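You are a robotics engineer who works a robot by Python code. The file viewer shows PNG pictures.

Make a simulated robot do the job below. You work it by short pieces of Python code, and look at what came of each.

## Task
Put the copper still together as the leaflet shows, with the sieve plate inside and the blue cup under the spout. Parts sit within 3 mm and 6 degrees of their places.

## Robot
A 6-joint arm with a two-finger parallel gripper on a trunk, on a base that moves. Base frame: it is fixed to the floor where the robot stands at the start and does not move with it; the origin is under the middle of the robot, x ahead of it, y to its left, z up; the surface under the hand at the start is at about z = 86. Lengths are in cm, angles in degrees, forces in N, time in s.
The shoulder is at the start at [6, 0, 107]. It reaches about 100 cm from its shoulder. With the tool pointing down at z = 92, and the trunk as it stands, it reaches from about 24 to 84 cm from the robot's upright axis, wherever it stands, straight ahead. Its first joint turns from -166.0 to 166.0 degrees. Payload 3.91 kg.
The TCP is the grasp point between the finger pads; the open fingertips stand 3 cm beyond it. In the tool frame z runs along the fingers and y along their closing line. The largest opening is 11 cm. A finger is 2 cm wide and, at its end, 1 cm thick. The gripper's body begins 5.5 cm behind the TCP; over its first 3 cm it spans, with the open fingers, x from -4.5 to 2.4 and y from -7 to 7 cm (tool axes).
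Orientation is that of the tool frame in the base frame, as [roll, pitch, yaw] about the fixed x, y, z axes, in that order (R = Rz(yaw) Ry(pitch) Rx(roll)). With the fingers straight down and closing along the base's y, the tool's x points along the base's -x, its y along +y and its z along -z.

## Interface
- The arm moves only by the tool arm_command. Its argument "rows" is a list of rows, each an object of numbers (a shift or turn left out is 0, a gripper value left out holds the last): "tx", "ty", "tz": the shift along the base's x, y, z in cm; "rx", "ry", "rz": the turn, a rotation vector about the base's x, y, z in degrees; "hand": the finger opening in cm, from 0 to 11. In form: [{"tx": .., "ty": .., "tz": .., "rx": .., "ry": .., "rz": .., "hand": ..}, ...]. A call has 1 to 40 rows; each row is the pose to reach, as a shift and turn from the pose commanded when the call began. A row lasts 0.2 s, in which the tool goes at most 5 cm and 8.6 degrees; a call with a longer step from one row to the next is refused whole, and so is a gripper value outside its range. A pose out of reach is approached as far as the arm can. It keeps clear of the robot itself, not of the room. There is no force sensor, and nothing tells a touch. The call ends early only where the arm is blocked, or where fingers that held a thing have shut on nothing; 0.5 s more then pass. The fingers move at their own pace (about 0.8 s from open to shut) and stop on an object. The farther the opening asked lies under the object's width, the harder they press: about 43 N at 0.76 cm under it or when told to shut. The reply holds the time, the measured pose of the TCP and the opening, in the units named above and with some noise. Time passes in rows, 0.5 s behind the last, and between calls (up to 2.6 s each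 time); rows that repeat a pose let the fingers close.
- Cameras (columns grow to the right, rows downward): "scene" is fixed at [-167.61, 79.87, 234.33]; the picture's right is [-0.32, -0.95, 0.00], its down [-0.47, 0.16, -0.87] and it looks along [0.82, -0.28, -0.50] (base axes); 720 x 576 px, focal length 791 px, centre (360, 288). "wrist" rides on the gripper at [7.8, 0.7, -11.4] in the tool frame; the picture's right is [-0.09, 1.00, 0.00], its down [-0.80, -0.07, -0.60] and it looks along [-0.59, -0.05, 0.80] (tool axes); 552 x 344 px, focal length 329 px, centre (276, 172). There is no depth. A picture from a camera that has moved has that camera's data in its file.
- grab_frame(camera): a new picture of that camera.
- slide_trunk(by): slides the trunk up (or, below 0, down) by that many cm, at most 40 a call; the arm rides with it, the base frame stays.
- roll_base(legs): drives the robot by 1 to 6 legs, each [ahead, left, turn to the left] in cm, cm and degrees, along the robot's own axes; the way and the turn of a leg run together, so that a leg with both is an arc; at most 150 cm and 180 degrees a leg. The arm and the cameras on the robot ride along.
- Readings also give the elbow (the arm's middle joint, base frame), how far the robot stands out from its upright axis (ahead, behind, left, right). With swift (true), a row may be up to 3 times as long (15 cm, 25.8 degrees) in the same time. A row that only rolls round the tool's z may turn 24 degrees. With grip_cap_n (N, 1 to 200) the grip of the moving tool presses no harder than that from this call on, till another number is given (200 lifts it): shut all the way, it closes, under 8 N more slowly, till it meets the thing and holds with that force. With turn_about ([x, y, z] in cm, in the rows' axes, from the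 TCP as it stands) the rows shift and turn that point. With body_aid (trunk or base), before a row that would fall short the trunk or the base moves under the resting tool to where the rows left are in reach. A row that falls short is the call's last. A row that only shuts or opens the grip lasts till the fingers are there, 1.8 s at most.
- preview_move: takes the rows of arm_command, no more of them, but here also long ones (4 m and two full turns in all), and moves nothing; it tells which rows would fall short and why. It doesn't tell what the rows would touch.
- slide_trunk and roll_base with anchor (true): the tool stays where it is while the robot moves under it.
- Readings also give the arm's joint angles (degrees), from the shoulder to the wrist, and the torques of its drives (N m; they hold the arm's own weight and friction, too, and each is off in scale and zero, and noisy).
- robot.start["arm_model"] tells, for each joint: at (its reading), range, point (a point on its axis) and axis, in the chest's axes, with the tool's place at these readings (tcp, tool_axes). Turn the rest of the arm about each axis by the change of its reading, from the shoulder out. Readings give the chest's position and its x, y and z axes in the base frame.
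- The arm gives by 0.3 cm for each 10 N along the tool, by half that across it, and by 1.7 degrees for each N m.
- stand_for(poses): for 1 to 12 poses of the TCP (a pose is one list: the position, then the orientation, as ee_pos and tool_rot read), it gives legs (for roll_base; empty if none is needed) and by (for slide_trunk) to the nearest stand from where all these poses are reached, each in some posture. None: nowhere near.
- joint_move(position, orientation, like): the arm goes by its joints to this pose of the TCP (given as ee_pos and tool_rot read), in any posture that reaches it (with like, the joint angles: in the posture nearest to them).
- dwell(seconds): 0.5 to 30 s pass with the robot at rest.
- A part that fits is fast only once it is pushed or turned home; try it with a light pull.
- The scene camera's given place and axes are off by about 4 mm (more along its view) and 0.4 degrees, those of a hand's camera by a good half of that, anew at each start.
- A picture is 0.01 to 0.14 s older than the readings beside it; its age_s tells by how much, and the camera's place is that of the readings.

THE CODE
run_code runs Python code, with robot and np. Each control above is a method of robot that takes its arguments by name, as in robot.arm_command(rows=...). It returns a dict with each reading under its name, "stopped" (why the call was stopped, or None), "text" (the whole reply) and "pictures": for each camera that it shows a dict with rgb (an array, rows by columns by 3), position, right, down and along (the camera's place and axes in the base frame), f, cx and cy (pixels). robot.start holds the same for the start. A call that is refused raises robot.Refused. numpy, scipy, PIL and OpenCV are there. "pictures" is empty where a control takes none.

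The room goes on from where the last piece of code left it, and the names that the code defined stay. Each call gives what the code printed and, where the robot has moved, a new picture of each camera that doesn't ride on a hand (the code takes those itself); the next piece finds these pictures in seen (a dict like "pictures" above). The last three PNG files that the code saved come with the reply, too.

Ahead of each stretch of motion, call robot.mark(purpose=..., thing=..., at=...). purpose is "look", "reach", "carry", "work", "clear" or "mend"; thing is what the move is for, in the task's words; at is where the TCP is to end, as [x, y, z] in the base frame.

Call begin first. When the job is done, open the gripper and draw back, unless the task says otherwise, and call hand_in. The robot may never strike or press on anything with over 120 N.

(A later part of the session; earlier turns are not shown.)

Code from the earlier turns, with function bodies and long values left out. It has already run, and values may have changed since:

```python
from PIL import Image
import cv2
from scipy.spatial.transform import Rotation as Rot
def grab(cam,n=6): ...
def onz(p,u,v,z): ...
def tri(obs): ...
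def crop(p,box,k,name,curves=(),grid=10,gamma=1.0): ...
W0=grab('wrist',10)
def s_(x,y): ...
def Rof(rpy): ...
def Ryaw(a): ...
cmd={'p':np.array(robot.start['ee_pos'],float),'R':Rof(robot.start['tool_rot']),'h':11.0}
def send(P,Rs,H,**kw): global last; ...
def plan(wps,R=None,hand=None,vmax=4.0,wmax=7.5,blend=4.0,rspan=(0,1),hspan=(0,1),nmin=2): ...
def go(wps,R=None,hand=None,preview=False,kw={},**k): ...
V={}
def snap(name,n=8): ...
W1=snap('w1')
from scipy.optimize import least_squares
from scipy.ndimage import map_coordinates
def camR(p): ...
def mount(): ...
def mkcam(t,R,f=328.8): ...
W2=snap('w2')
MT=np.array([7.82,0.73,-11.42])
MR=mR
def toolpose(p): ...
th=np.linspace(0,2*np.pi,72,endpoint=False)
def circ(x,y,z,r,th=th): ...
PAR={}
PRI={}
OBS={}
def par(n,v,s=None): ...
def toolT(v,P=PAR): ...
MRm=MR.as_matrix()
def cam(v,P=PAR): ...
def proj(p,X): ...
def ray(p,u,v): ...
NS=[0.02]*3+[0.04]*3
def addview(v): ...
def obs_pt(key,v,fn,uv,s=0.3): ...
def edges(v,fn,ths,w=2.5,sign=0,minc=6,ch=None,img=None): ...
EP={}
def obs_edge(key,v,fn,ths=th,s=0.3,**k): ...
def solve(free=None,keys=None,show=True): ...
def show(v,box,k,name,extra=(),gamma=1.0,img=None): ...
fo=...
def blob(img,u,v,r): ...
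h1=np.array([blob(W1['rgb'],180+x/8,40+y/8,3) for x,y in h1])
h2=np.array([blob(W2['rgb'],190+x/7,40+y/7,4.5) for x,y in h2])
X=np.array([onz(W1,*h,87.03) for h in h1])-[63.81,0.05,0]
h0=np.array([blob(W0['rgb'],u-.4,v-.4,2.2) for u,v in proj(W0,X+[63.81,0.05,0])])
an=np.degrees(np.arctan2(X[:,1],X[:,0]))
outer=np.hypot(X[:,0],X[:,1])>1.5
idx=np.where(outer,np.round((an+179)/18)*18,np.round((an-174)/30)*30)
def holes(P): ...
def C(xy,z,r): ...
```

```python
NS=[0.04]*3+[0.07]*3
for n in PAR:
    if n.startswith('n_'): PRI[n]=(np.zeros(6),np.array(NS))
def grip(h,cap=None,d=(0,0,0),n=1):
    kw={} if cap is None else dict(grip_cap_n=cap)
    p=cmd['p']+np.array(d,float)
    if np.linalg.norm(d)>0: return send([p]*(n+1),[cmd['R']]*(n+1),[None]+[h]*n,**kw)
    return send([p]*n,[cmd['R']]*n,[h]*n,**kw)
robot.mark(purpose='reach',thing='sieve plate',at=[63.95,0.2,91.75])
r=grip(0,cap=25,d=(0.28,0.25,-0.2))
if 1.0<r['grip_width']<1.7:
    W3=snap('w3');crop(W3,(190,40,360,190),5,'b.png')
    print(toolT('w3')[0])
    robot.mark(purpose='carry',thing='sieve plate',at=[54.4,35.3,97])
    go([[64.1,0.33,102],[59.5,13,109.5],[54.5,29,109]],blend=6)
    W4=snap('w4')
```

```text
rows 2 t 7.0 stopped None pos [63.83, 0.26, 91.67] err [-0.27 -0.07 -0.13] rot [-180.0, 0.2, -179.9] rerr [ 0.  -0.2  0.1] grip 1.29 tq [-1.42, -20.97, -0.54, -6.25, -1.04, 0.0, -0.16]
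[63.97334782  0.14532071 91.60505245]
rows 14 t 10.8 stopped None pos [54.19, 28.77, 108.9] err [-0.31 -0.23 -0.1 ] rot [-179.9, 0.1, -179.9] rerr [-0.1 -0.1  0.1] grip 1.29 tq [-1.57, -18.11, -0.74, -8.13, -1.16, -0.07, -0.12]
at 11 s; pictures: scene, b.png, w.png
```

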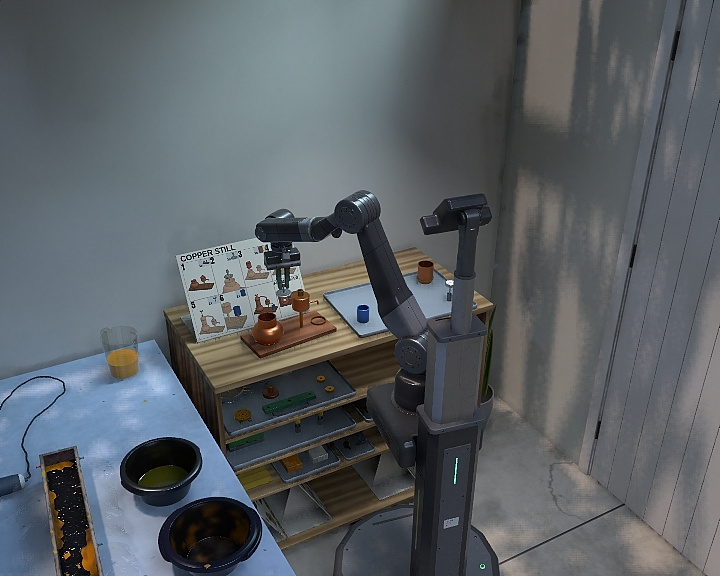

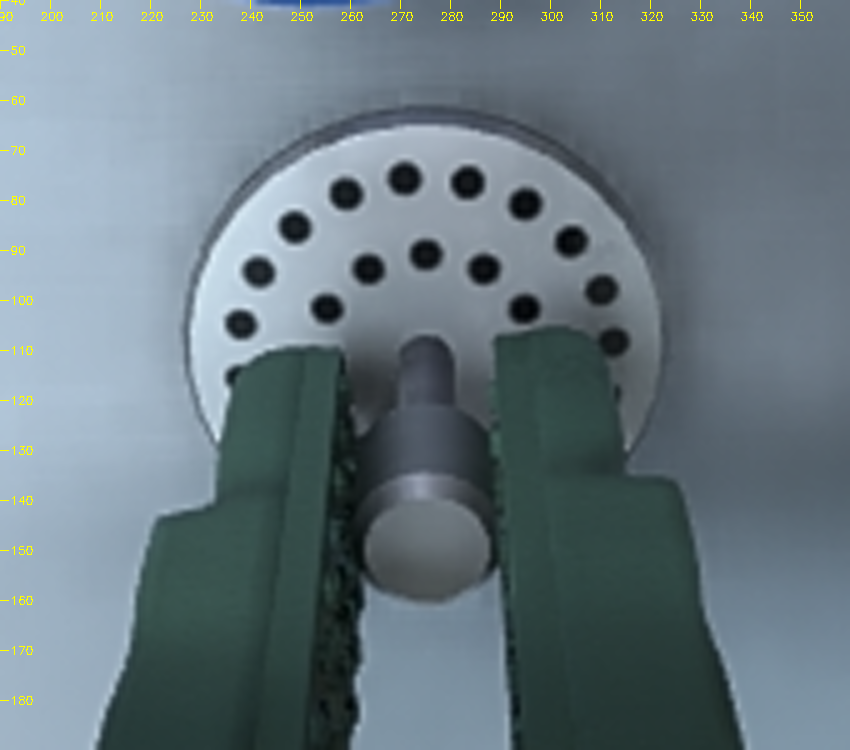

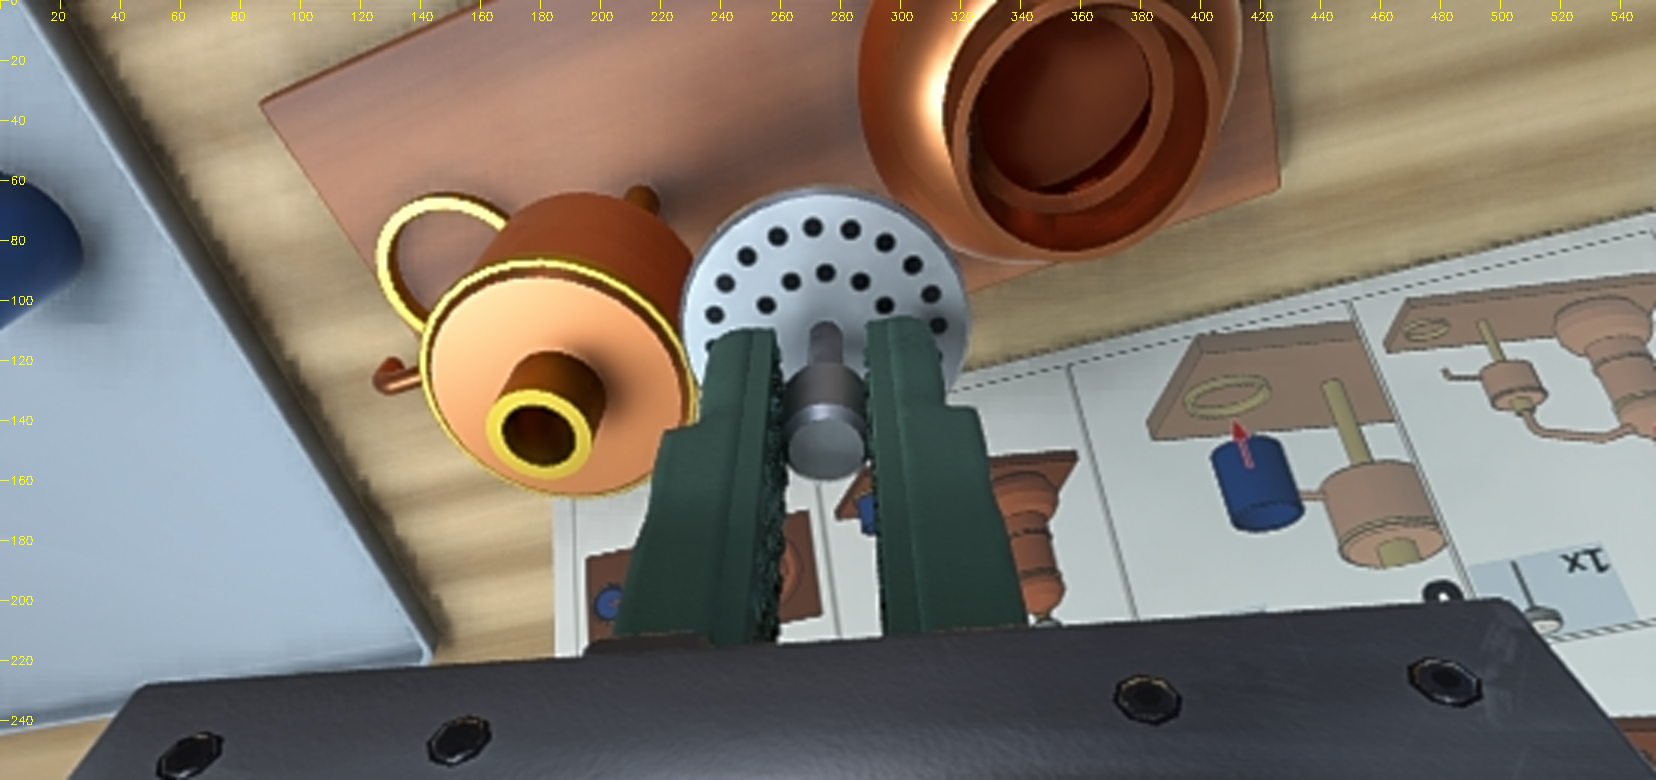

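```python
addview('w4');addview('w3')
c0,c4=cam('w0'),cam('w4')
Xp,r=tri([(c0,336.3,45.6),(c4,1090/3,125/3)]);print(Xp,r)
Xs,r=tri([(c0,199.3,121.3),(c4,539/3,434/3)]);print(Xs,r)
par('pot',Xp[:2]);par('potz',Xp[2]);par('potri',2.8);par('potro',3.1);par('ledz',Xp[2]-3.6);par('ledri',2.3)
par('soc',Xs[:2]);par('socz',Xs[2]);par('socri',0.78);par('socro',1.15)
par('c1',[52.5,11]);par('c2',[59,44])
obs_pt('c1','w0',lambda P:np.r_[P['c1'],P['bz']],(119,38.7),0.7);obs_pt('c1','w4',lambda P:np.r_[P['c1'],P['bz']],(259/3,103/3),0.7)
obs_pt('c2','w0',lambda P:np.r_[P['c2'],P['bz']],(395.3,61),0.7);obs_pt('c2','w4',lambda P:np.r_[P['c2'],P['bz']],(1281/3,188/3),0.7)
for v in ('w0','w4'):
    show(v,(110,0,430,170),5,v+'.png',extra=[C('pot','potz','potri')(PAR,th),C('pot','ledz','ledri')(PAR,th),C('soc','socz','socri')(PAR,th),C('ring','ringz','ringro')(PAR,th)])
```

```text
[53.47585266 34.97439043 96.50911628] [array([-0.  , -0.14]), array([-0.  ,  0.19])]
[ 56.73018088  22.65793934 103.27180858] [array([-0.16, -0.12]), array([0.23, 0.16])]
at 11 s; pictures: w0.png, w4.png
```

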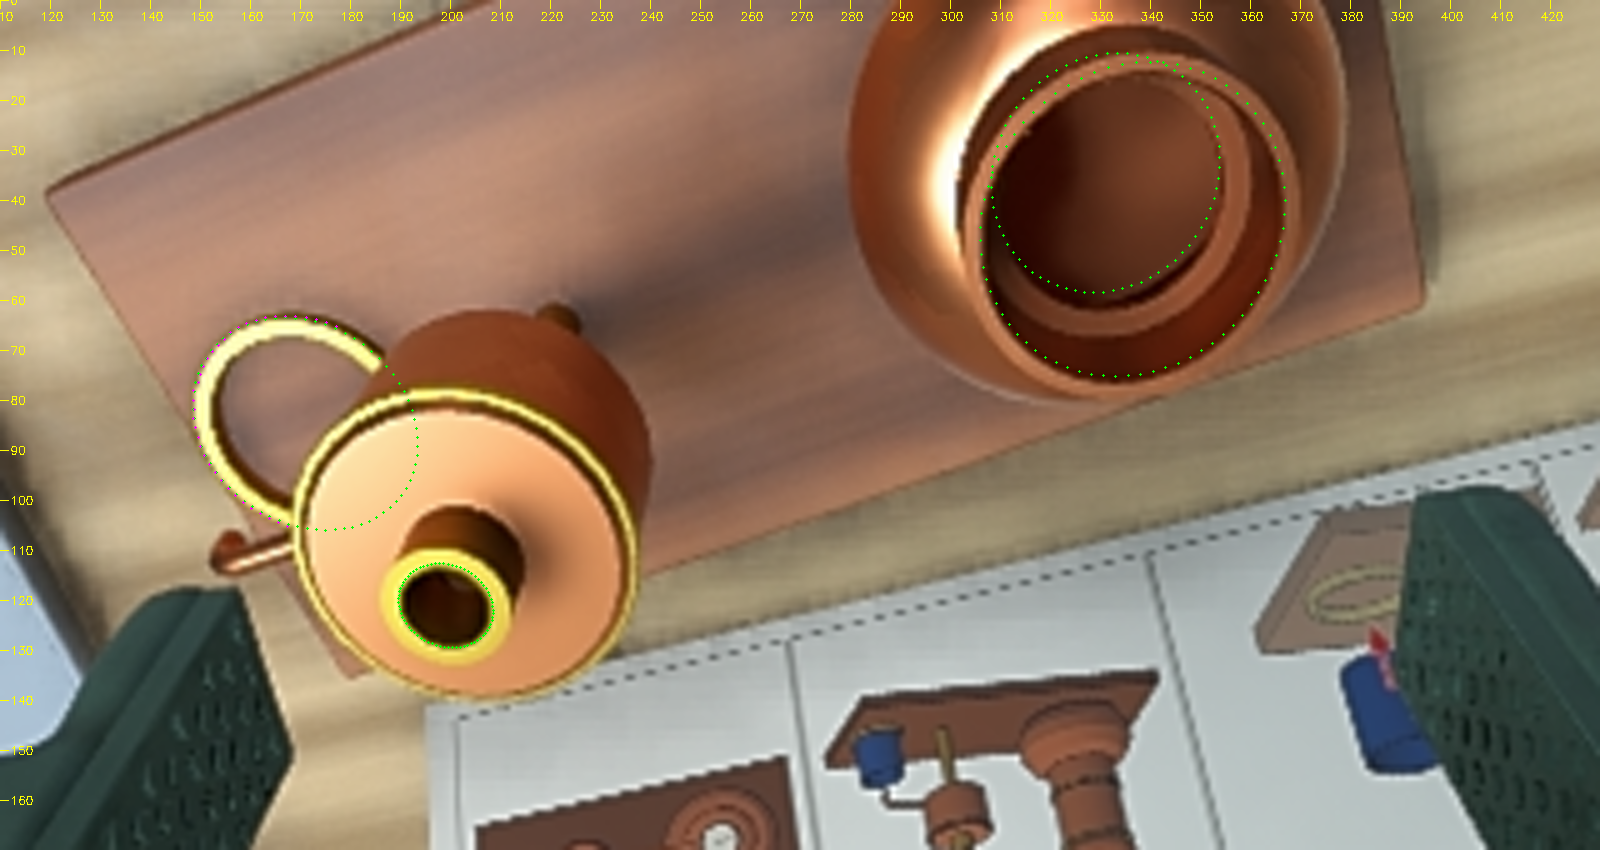

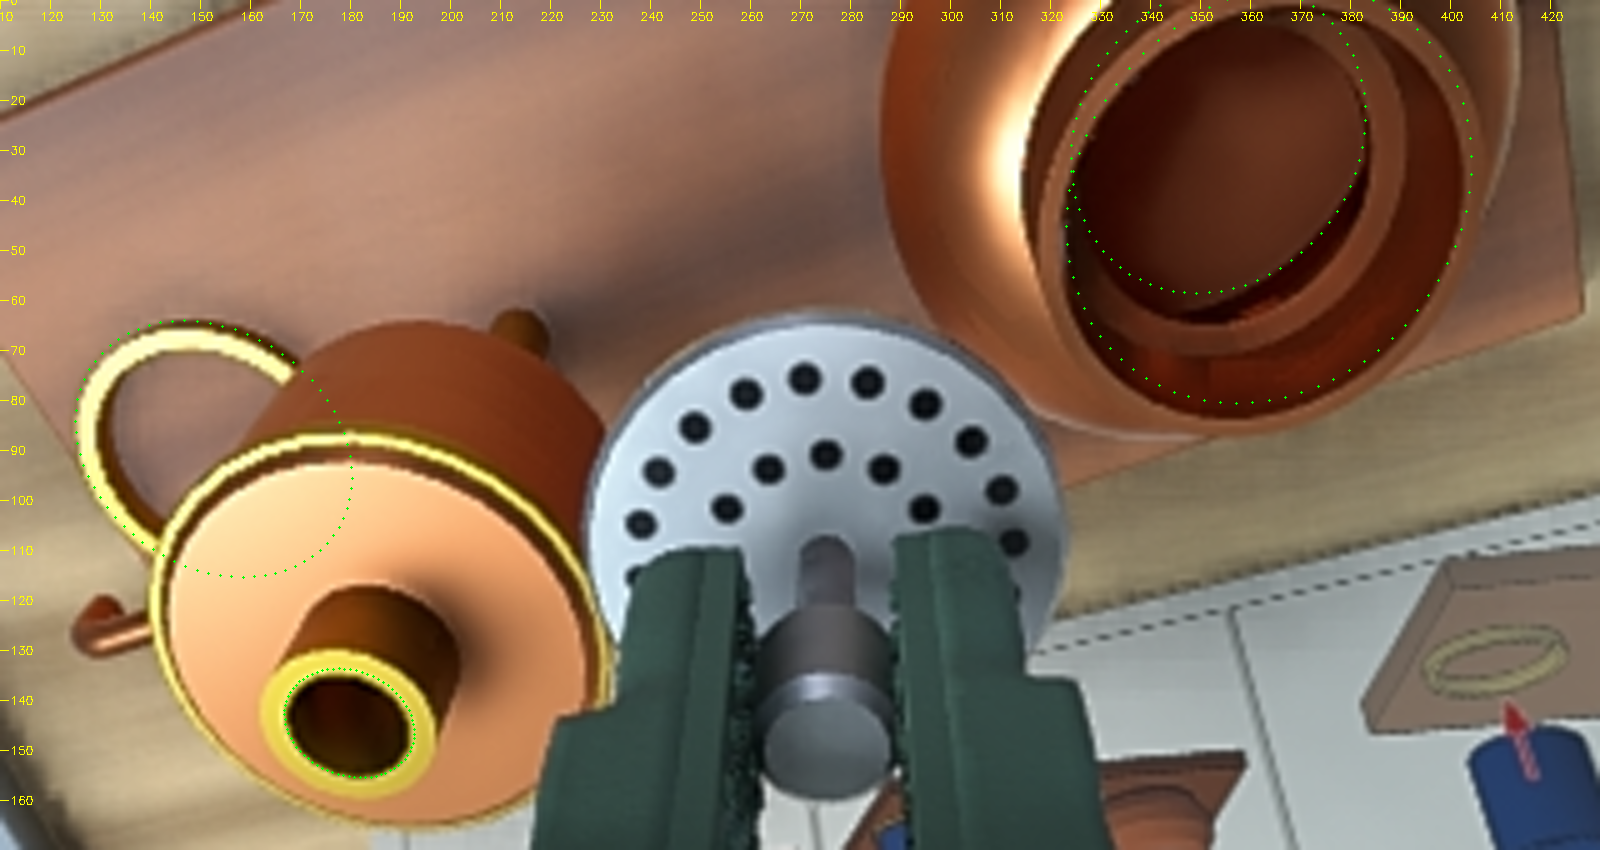

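```python
A=lambda a,b,s=5:np.radians(np.arange(a,b,s))
PAR['pot'][0]+=0.12;PAR['potri'][:]=2.72;PAR['ledz'][:]=93.9;PAR['ledri'][:]=2.25
for it in range(2):
    w=2.5 if it==0 else 1.5
    for v in ('w0','w4'):
        obs_edge('poti',v,C('pot','potz','potri'),sign=1,w=w)
        obs_edge('soci',v,C('soc','socz','socri'),sign=1,w=w,ths=th[::2])
        obs_edge('soco',v,C('soc','socz','socro'),sign=-1,w=w,ths=th[::2],ch=[0,1,-0.5])
        obs_edge('ledi',v,C('pot','ledz','ledri'),sign=1,w=w,ths=A(-50,120))
        obs_edge('ledo',v,C('pot','ledz','potri'),sign=-1,w=w,ths=A(-30,120))
    obs_edge('ringo','w4',C('ring','ringz','ringro'),sign=-1,w=w,ths=A(170,330))
    obs_edge('ringo','w0',C('ring','ringz','ringro'),sign=-1,w=w,ths=A(150,340))
    obs_edge('ringi','w4',C('ring','ringz','ringri'),sign=1,w=w,ths=A(170,330))
    obs_edge('ringi','w0',C('ring','ringz','ringri'),sign=1,w=w,ths=A(150,340))
    obs_edge('ringi','w1',C('ring','ringz','ringri'),sign=1,w=w,ths=A(-10,140))
    solve(show=it==1)
for v in ('w0','w4'): show(v,(110,0,430,170),5,v+'.png')
print(toolT('w4'))
```

```text
cost 92.3
dr [-0.137  0.165 -0.227] +- [0.07 0.12 0.1 ]
dt [-0.072 -0.062  0.062] +- [0.06 0.02 0.1 ]
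df [0.] +- [0.]
k1 [0.] +- [0.]
fg [0.098 0.974 2.997] +- [0.03 0.01 0.05]
sv [63.911  0.178] +- [0.07 0.03]
svz [86.909] +- [0.12]
svh [   2.       1.194 -178.84   175.163] +- [0.01 0.01 0.16 0.27]
knz [90.66] +- [0.12]
knr [0.547] +- [0.]
svr [2.527] +- [0.01]
n_w0 [ 0.043 -0.037 -0.005  0.002  0.021  0.033] +- [0.03 0.03 0.04 0.05 0.05 0.05]
n_w1 [ 0.015  0.053  0.016  0.032 -0.021 -0.077] +- [0.03 0.03 0.04 0.06 0.06 0.05]
n_w2 [-0.021 -0.06   0.004  0.014 -0.073  0.048] +- [0.03 0.03 0.03 0.06 0.06 0.06]
cup [5.6829e+01 2.5000e-02] +- [0.06 0.03]
cupz [91.731] +- [0.12]
cupri [1.851] +- [0.01]
ring [58.991 15.813] +- [0.06 0.03]
ringz [88.465] +- [0.11]
ringri [2.383] +- [0.01]
ringro [2.727] +- [0.01]
c3 [66.549 14.683] +- [0.09 0.06]
bz [87.628] +- [0.16]
lf [68.323 16.162 86.38 ] +- [0.1  0.06 0.17]
n_w4 [-0.034  0.048 -0.015 -0.039  0.083  0.02 ] +- [0.03 0.03 0.03 0.05 0.06 0.05]
n_w3 [-0. -0. -0.  0. -0.  0.] +- [0.04 0.04 0.04 0.07 0.07 0.07]
pot [53.638 34.906] +- [0.11 0.06]
potz [96.547] +- [0.3]
potri [2.787] +- [0.03]
potro [3.1] +- [5.]
ledz [93.881] +- [0.32]
ledri [2.244] +- [0.02]
soc [57.189 22.367] +- [0.11 0.06]
socz [102.46] +- [0.2]
socri [0.767] +- [0.01]
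socro [1.108] +- [0.01]
c1 [53.126 10.916] +- [0.08 0.09]
c2 [58.473 43.528] +- [0.11 0.09]
{'fing@tool': 0.25, 'holes@w0': 0.19, 'holes@w1': 0.07, 'holes@w2': 0.07, 'c3@w0': 0.07, 'c3@w1': 0.05, 'lf@w0': 0.11, 'lf@w1': 0.08, 'cupi@w0': 0.39, 'cupi@w1': 0.18, 'cupi@w2': 0.1, 'ringo@w0': 0.19, 'ringo@w1': 0.25, 'knob@w1': 0.18, 'knob@w2': 0.13, 'svedge@w2': 0.17, 'c1@w0': 0.11, 'c1@w4': 0.09, 'c2@w0': 0.18, 'c2@w4': 0.14, 'poti@w0': 0.16, 'soci@w0': 0.12, 'soco@w0': 0.13, 'ledi@w0': 0.17, 'ledo@w0': 0.26, 'poti@w4': 0.22, 'soci@w4': 0.13, 'soco@w4': 0.16, 'ledi@w4': 0.24, 'ledo@w4': 0.35, 'ringo@w4': 0.19, 'ringi@w4': 0.16, 'ringi@w0': 0.17, 'ringi@w1': 0.17}
(array([ 54.36289506,  28.72002806, 109.06898528]), array([[-9.99994447e-01, -2.92622755e-03,  1.59492046e-03],
       [-2.92700294e-03,  9.99995599e-01, -4.84044197e-04],
       [-1.59349702e-03, -4.88709845e-04, -9.99998611e-01]]))
at 11 s; pictures: w0.png, w4.png
```

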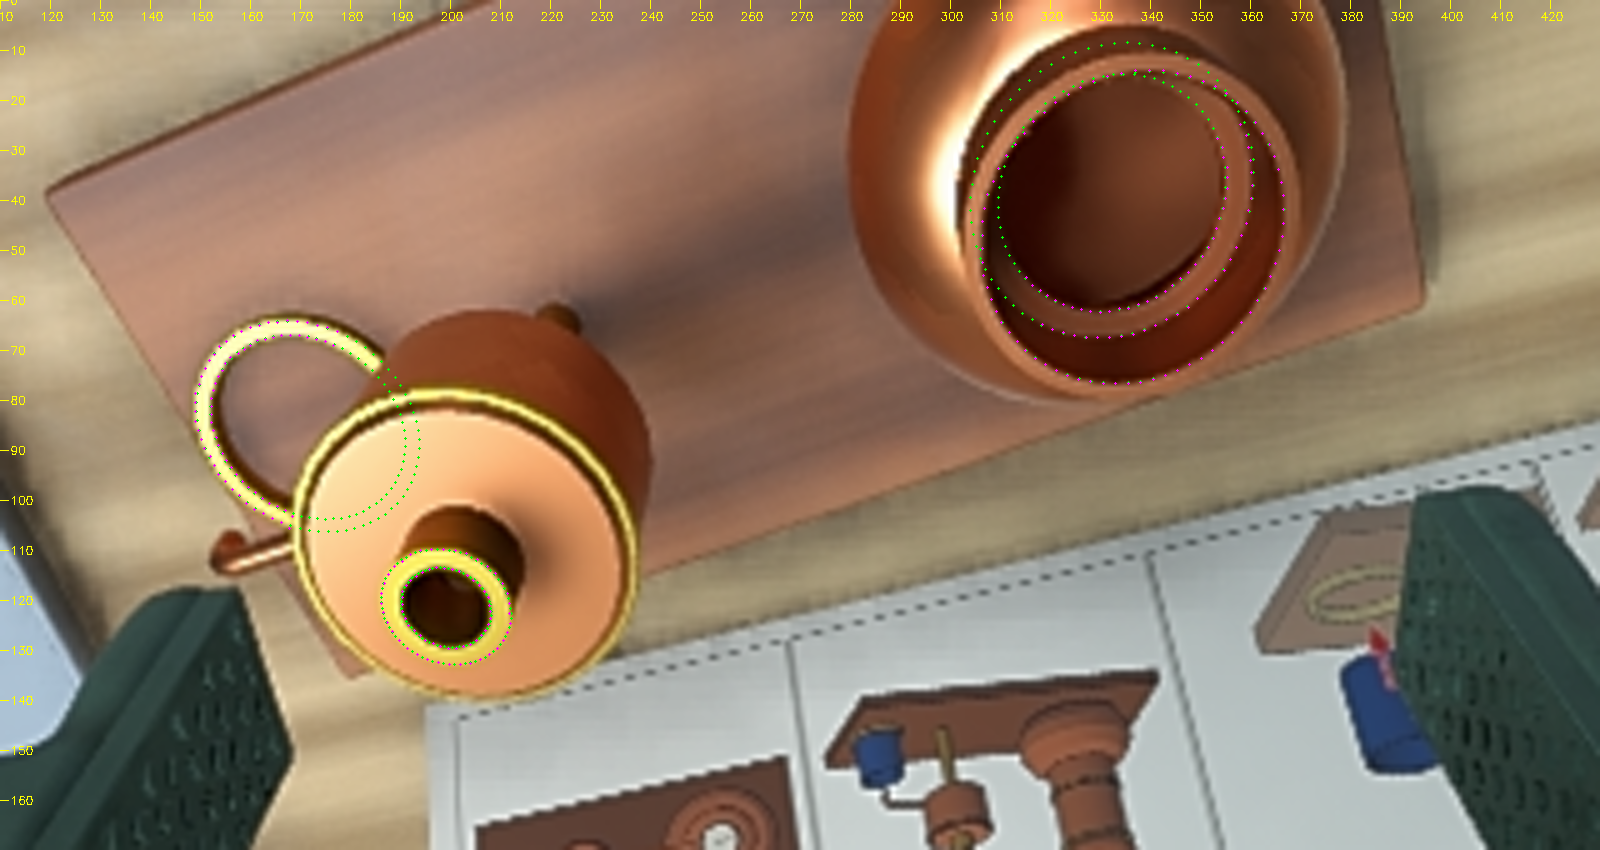

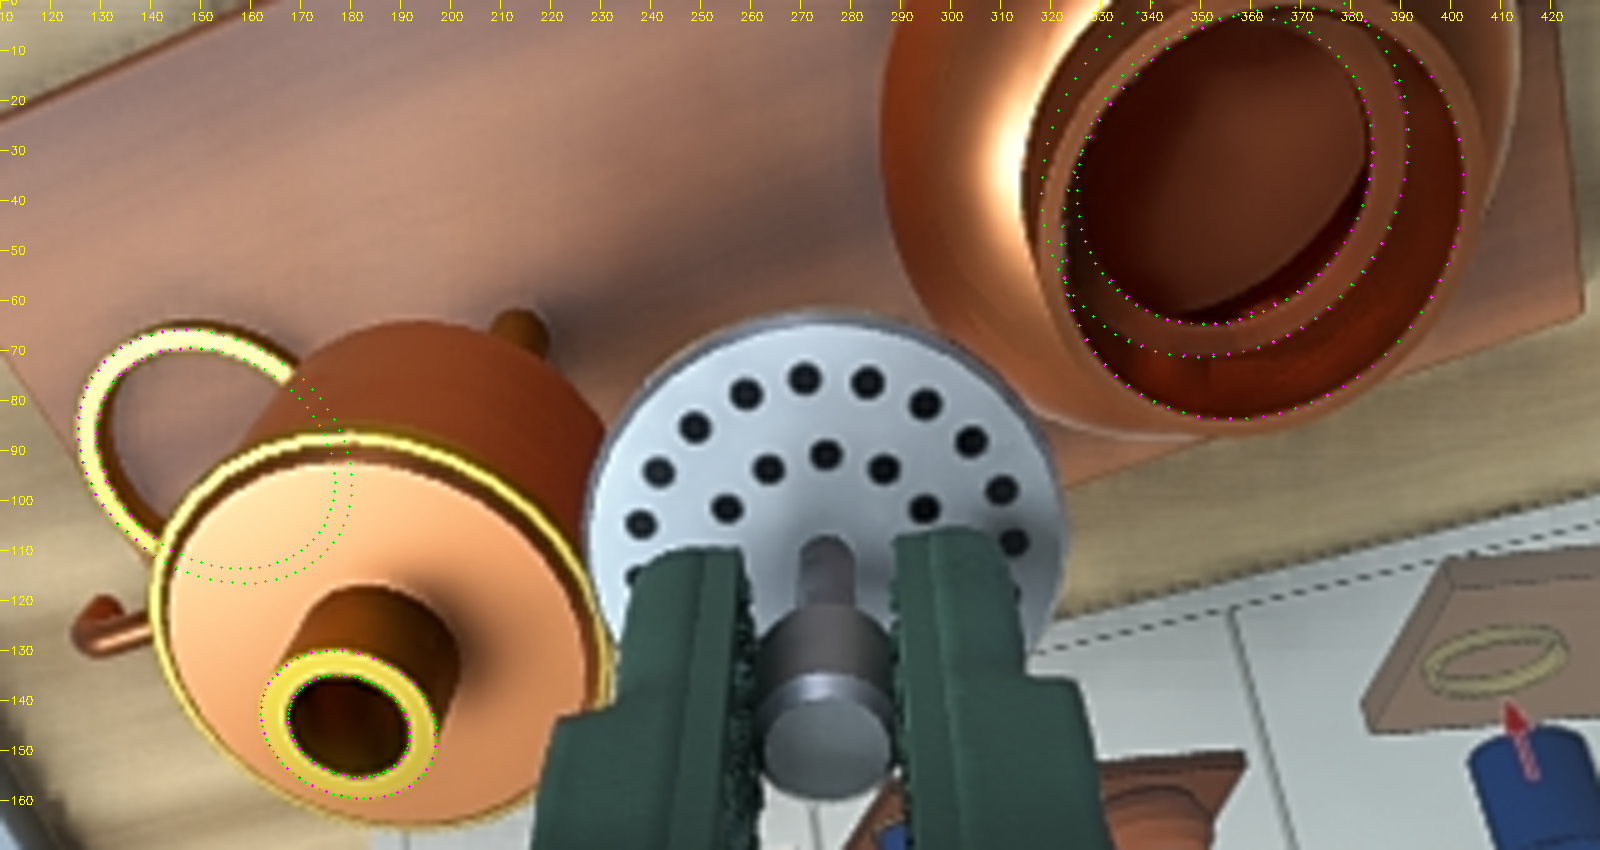

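```python
OFF=np.array([0.17,0.2,0.05])
robot.mark(purpose='carry',thing='sieve plate',at=[53.66,34.9,99.0])
go([np.array([53.68,34.9,108])+OFF,np.array([53.68,34.9,103.4])+OFF],vmax=3,blend=3)
W5=snap('w5');addview('w5');print(toolT('w5')[0])
show('w5',(190,0,360,170),7,'a.png',extra=[C('pot','potz','potri')(PAR,th),C('pot','potz','potro')(PAR,th)])
```

```text
rows 6 t 12.4 stopped None pos [53.76, 35.04, 103.44] err [-0.09 -0.06 -0.01] rot [-179.9, 0.1, -179.9] rerr [-0.1 -0.1  0.1] grip 1.29 tq [-1.67, -21.08, -0.62, -7.85, -1.15, -0.1, -0.22]
[ 53.68422258  35.1546699  103.43632654]
at 12 s; pictures: scene, w.png, a.png
```

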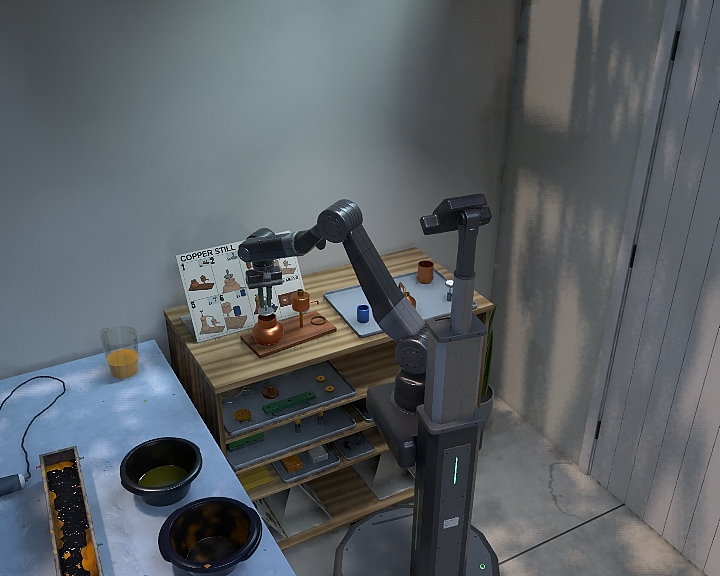

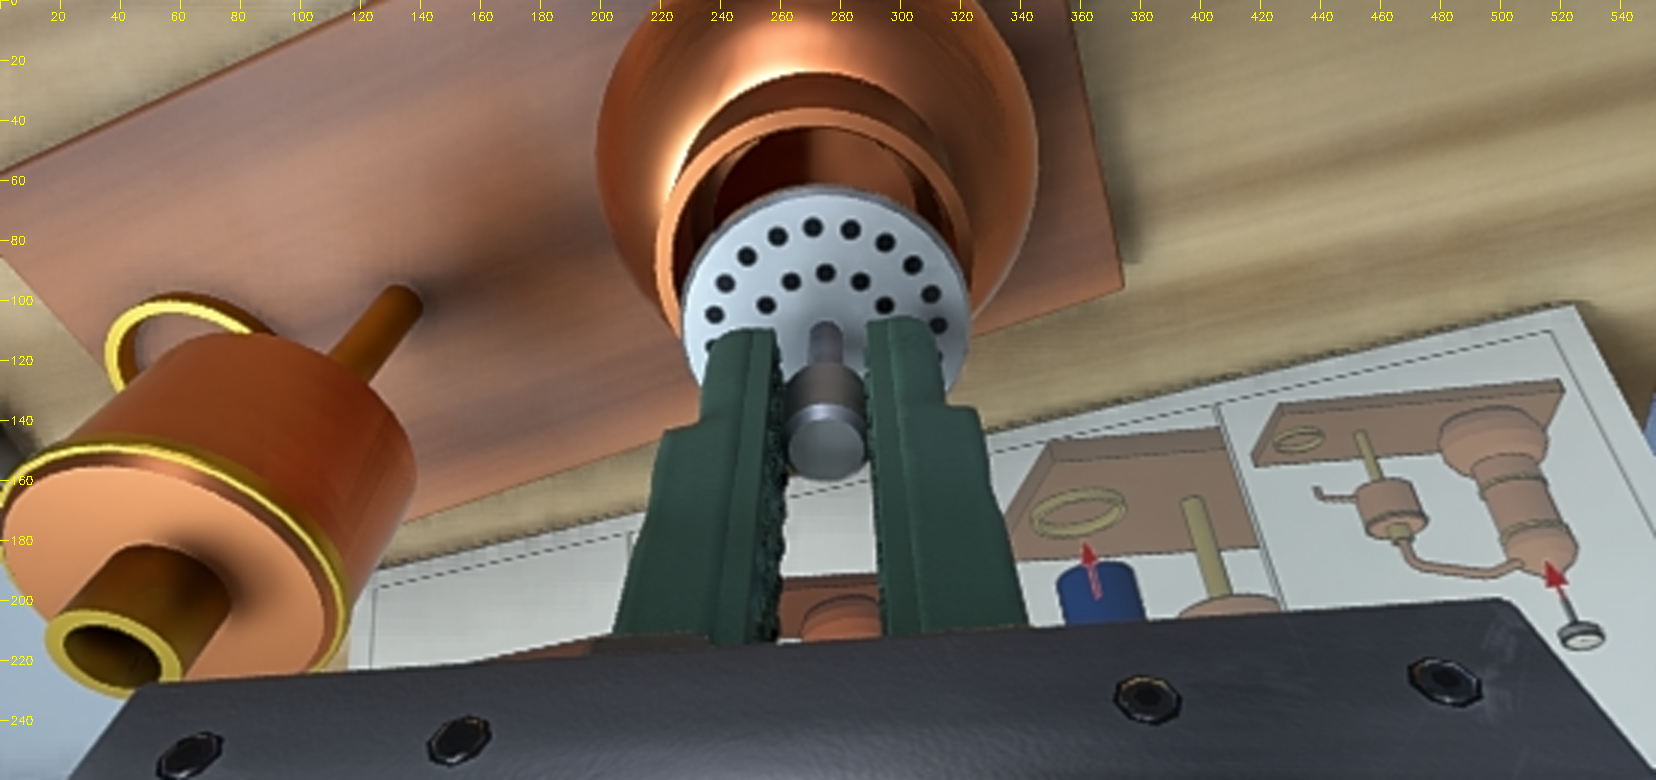

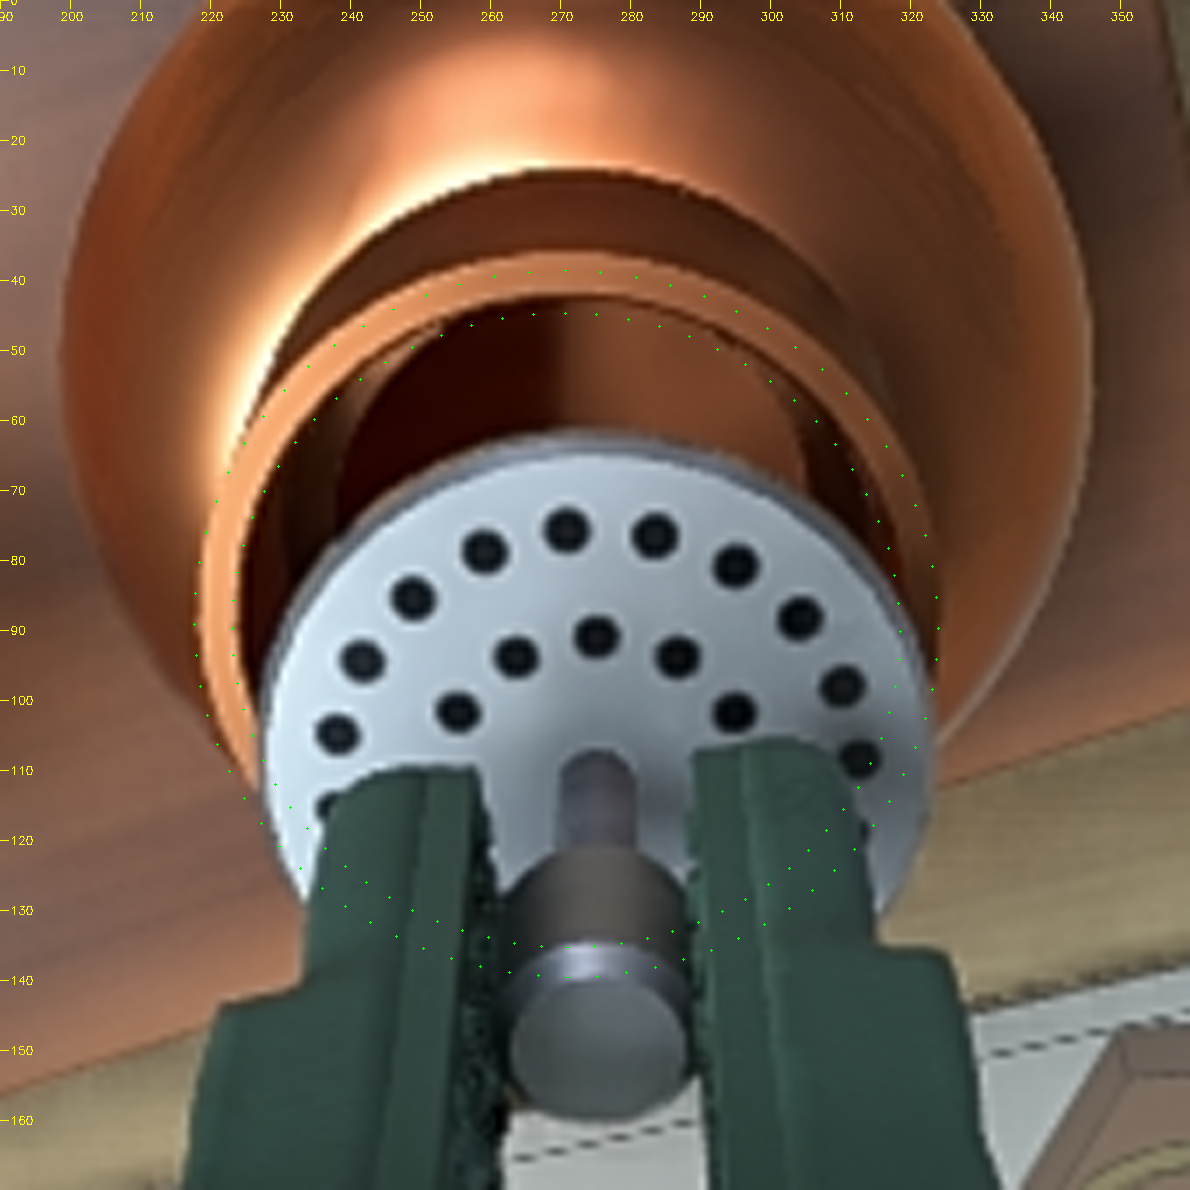

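```python
obs_pt('c2','w5',lambda P:np.r_[P['c2'],P['bz']],(1125/3,288/3),0.7)
for it in range(2):
    w=4 if it==0 else 1.5
    obs_edge('poti','w5',C('pot','potz','potri'),sign=1,w=w,ths=A(110,275))
    if it:
        obs_edge('poto','w5',C('pot','potz','potro'),sign=-1,w=w,ths=A(130,225))
        obs_edge('soci','w5',C('soc','socz','socri'),sign=1,w=3,ths=A(60,330,10))
        obs_edge('soco','w5',C('soc','socz','socro'),sign=-1,w=3,ths=A(60,330,10),ch=[0,1,-0.7])
        obs_edge('ringo','w5',C('ring','ringz','ringro'),sign=-1,w=2,ths=A(160,300))
        obs_edge('ringi','w5',C('ring','ringz','ringri'),sign=1,w=2,ths=A(160,300))
    solve(show=it==1)
# sieve in tool frame
tc=cam('tool');vis=[0,1,2,3,4,5,6,7,8,12,13,14,15,16]
hh=proj(cam('w3'),holes(PAR))[vis];hh=np.array([blob(W5['rgb'],*h,4.5) for h in hh])
loc=holes(PAR)[vis]-np.r_[PAR['sv'],PAR['svz']]
c5=cam('w5')
f=lambda x:(proj(c5,Rot.from_euler('z',x[3]).apply(loc)+x[:3])-hh).ravel()
r=least_squares(f,[53.7,35,98.7,0]);print('sieve now',r.x,np.abs(r.fun).max(),'tool',toolT('w5')[0],cmd['p'])
SVN=r.x[:3]
show('w5',(0,0,380,240),4,'a.png',extra=[circ(*SVN[:2],SVN[2]-0.4,2.53)])
```

```text
cost 123.4
dr [-0.1    0.241 -0.329] +- [0.06 0.11 0.08]
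dt [-0.088 -0.066  0.056] +- [0.06 0.02 0.1 ]
df [0.] +- [0.]
k1 [-0.] +- [0.]
fg [0.097 0.978 2.997] +- [0.03 0.01 0.05]
sv [63.907  0.178] +- [0.07 0.03]
svz [86.886] +- [0.12]
svh [   2.002    1.195 -178.721  175.293] +- [0.01 0.01 0.15 0.26]
knz [90.648] +- [0.12]
knr [0.548] +- [0.]
svr [2.529] +- [0.01]
n_w0 [ 0.016 -0.034  0.004  0.018  0.037  0.046] +- [0.03 0.03 0.03 0.05 0.05 0.04]
n_w1 [ 0.022  0.055  0.014  0.037 -0.03  -0.075] +- [0.03 0.03 0.03 0.06 0.06 0.05]
n_w2 [-0.026 -0.062 -0.002  0.029 -0.071  0.048] +- [0.03 0.03 0.03 0.06 0.06 0.06]
cup [5.6826e+01 1.4000e-02] +- [0.06 0.03]
cupz [91.721] +- [0.12]
cupri [1.851] +- [0.01]
ring [58.958 15.812] +- [0.06 0.03]
ringz [88.436] +- [0.11]
ringri [2.386] +- [0.01]
ringro [2.726] +- [0.01]
c3 [66.52  14.696] +- [0.09 0.05]
bz [87.594] +- [0.16]
lf [68.292 16.18  86.339] +- [0.1  0.06 0.17]
n_w4 [-0.062  0.051 -0.044 -0.047  0.1    0.036] +- [0.02 0.02 0.02 0.05 0.05 0.04]
n_w3 [ 0. -0.  0. -0. -0. -0.] +- [0.04 0.04 0.04 0.07 0.07 0.07]
pot [53.63  34.942] +- [0.07 0.03]
potz [96.325] +- [0.13]
potri [2.809] +- [0.01]
potro [3.111] +- [0.01]
ledz [93.628] +- [0.14]
ledri [2.262] +- [0.01]
soc [57.21  22.343] +- [0.06 0.03]
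socz [102.351] +- [0.11]
socri [0.775] +- [0.]
socro [1.107] +- [0.]
c1 [53.102 10.891] +- [0.08 0.09]
c2 [58.392 43.534] +- [0.1  0.07]
n_w5 [ 0.055 -0.005  0.03  -0.033 -0.021 -0.015] +- [0.03 0.03 0.03 0.06 0.05 0.05]
{'fing@tool': 0.31, 'holes@w0': 0.19, 'holes@w1': 0.07, 'holes@w2': 0.07, 'c3@w0': 0.06, 'c3@w1': 0.05, 'lf@w0': 0.1, 'lf@w1': 0.07, 'cupi@w0': 0.39, 'cupi@w1': 0.18, 'cupi@w2': 0.1, 'ringo@w0': 0.2, 'ringo@w1': 0.23, 'knob@w1': 0.18, 'knob@w2': 0.13, 'svedge@w2': 0.17, 'c1@w0': 0.1, 'c1@w4': 0.08, 'c2@w0': 0.12, 'c2@w4': 0.15, 'poti@w0': 0.15, 'soci@w0': 0.16, 'soco@w0': 0.16, 'ledi@w0': 0.17, 'ledo@w0': 0.27, 'poti@w4': 0.22, 'soci@w4': 0.13, 'soco@w4': 0.17, 'ledi@w4': 0.24, 'ledo@w4': 0.34, 'ringo@w4': 0.2, 'ringi@w4': 0.18, 'ringi@w0': 0.18, 'ringi@w1': 0.16, 'c2@w5': 0.17, 'poti@w5': 0.21, 'poto@w5': 0.09, 'soci@w5': 0.27, 'soco@w5': 0.27, 'ringo@w5': 0.13, 'ringi@w5': 0.46}
sieve now [ 5.38437680e+01  3.51441938e+01  9.87080307e+01 -1.59418508e-03] 0.17813669669196486 tool [ 53.73882325  35.14955289 103.4666559 ] [ 53.85  35.1  103.45]
at 12 s; pictures: a.png
```

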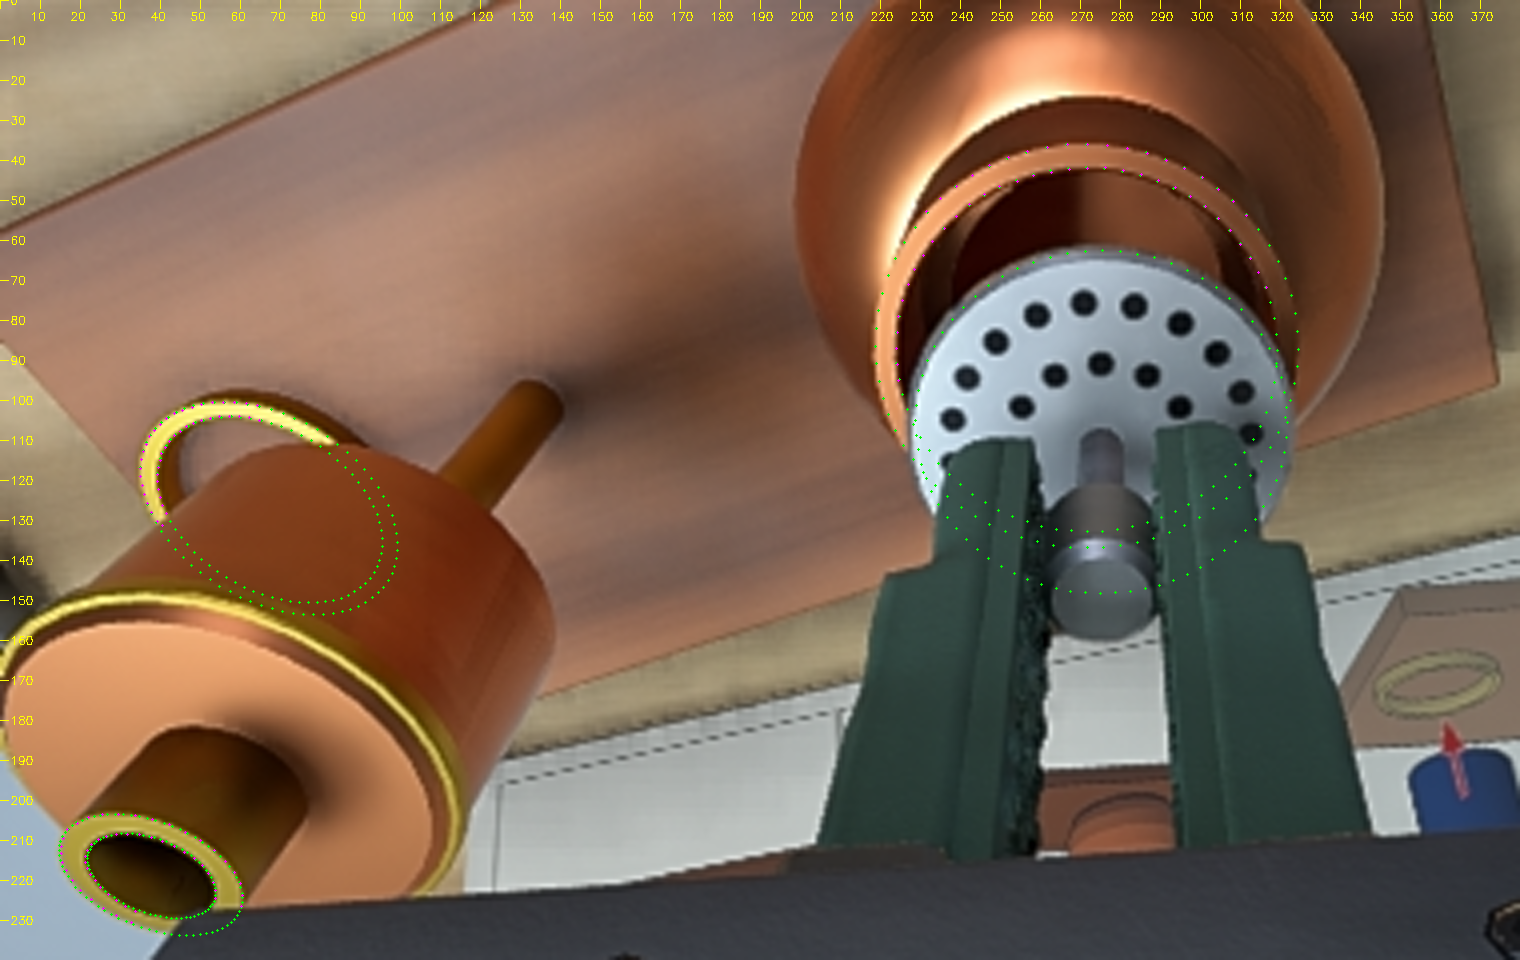

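```python
p0=cmd['p'].copy();d=np.array([-0.2,-0.2,0])
S5=grab('scene',12)
robot.mark(purpose='carry',thing='sieve plate',at=list(p0+d+[0,0,-4.7]))
send([p0+d*f+[0,0,-z] for f,z in [(1,0.4),(1,1.0),(1,1.8),(1,2.7),(1,3.6),(1,4.3),(1,4.7)]],[cmd['R']]*7,[None]*7)
W6=snap('w6');addview('w6');print(toolT('w6')[0])
hh6=np.array([blob(W6['rgb'],*h,4.5) for h in hh]);print((hh6-hh).round(1).T)
show('w6',(190,20,360,190),6,'a.png',extra=[C('pot','potz','potri')(PAR,th),C('pot','potz','potro')(PAR,th)],gamma=0.7)
crop(S5,(375,245,475,325),12,'b.png')
```

```text
rows 7 t 14.1 stopped None pos [53.55, 34.83, 99.18] err [-0.1  -0.07  0.43] rot [-180.0, 0.2, -179.9] rerr [ 0.  -0.2  0.1] grip 1.29 tq [-2.79, -15.56, -0.71, -4.85, -0.43, -0.14, -0.06]
[53.54484195 34.8477633  99.21034087]
[[-1.  -0.3 -0.3  0.3  0.2  0.1  0.1  0.2  0.2  0.1  0.1  0.1  0.1  0.1]
 [-0.5 -0.5 -0.4  0.4  0.7  0.6 -0.2 -0.3 -0.3 -0.4 -0.3 -0.3 -0.3 -0.3]]
at 14 s; pictures: scene, w.png, a.png, b.png
```

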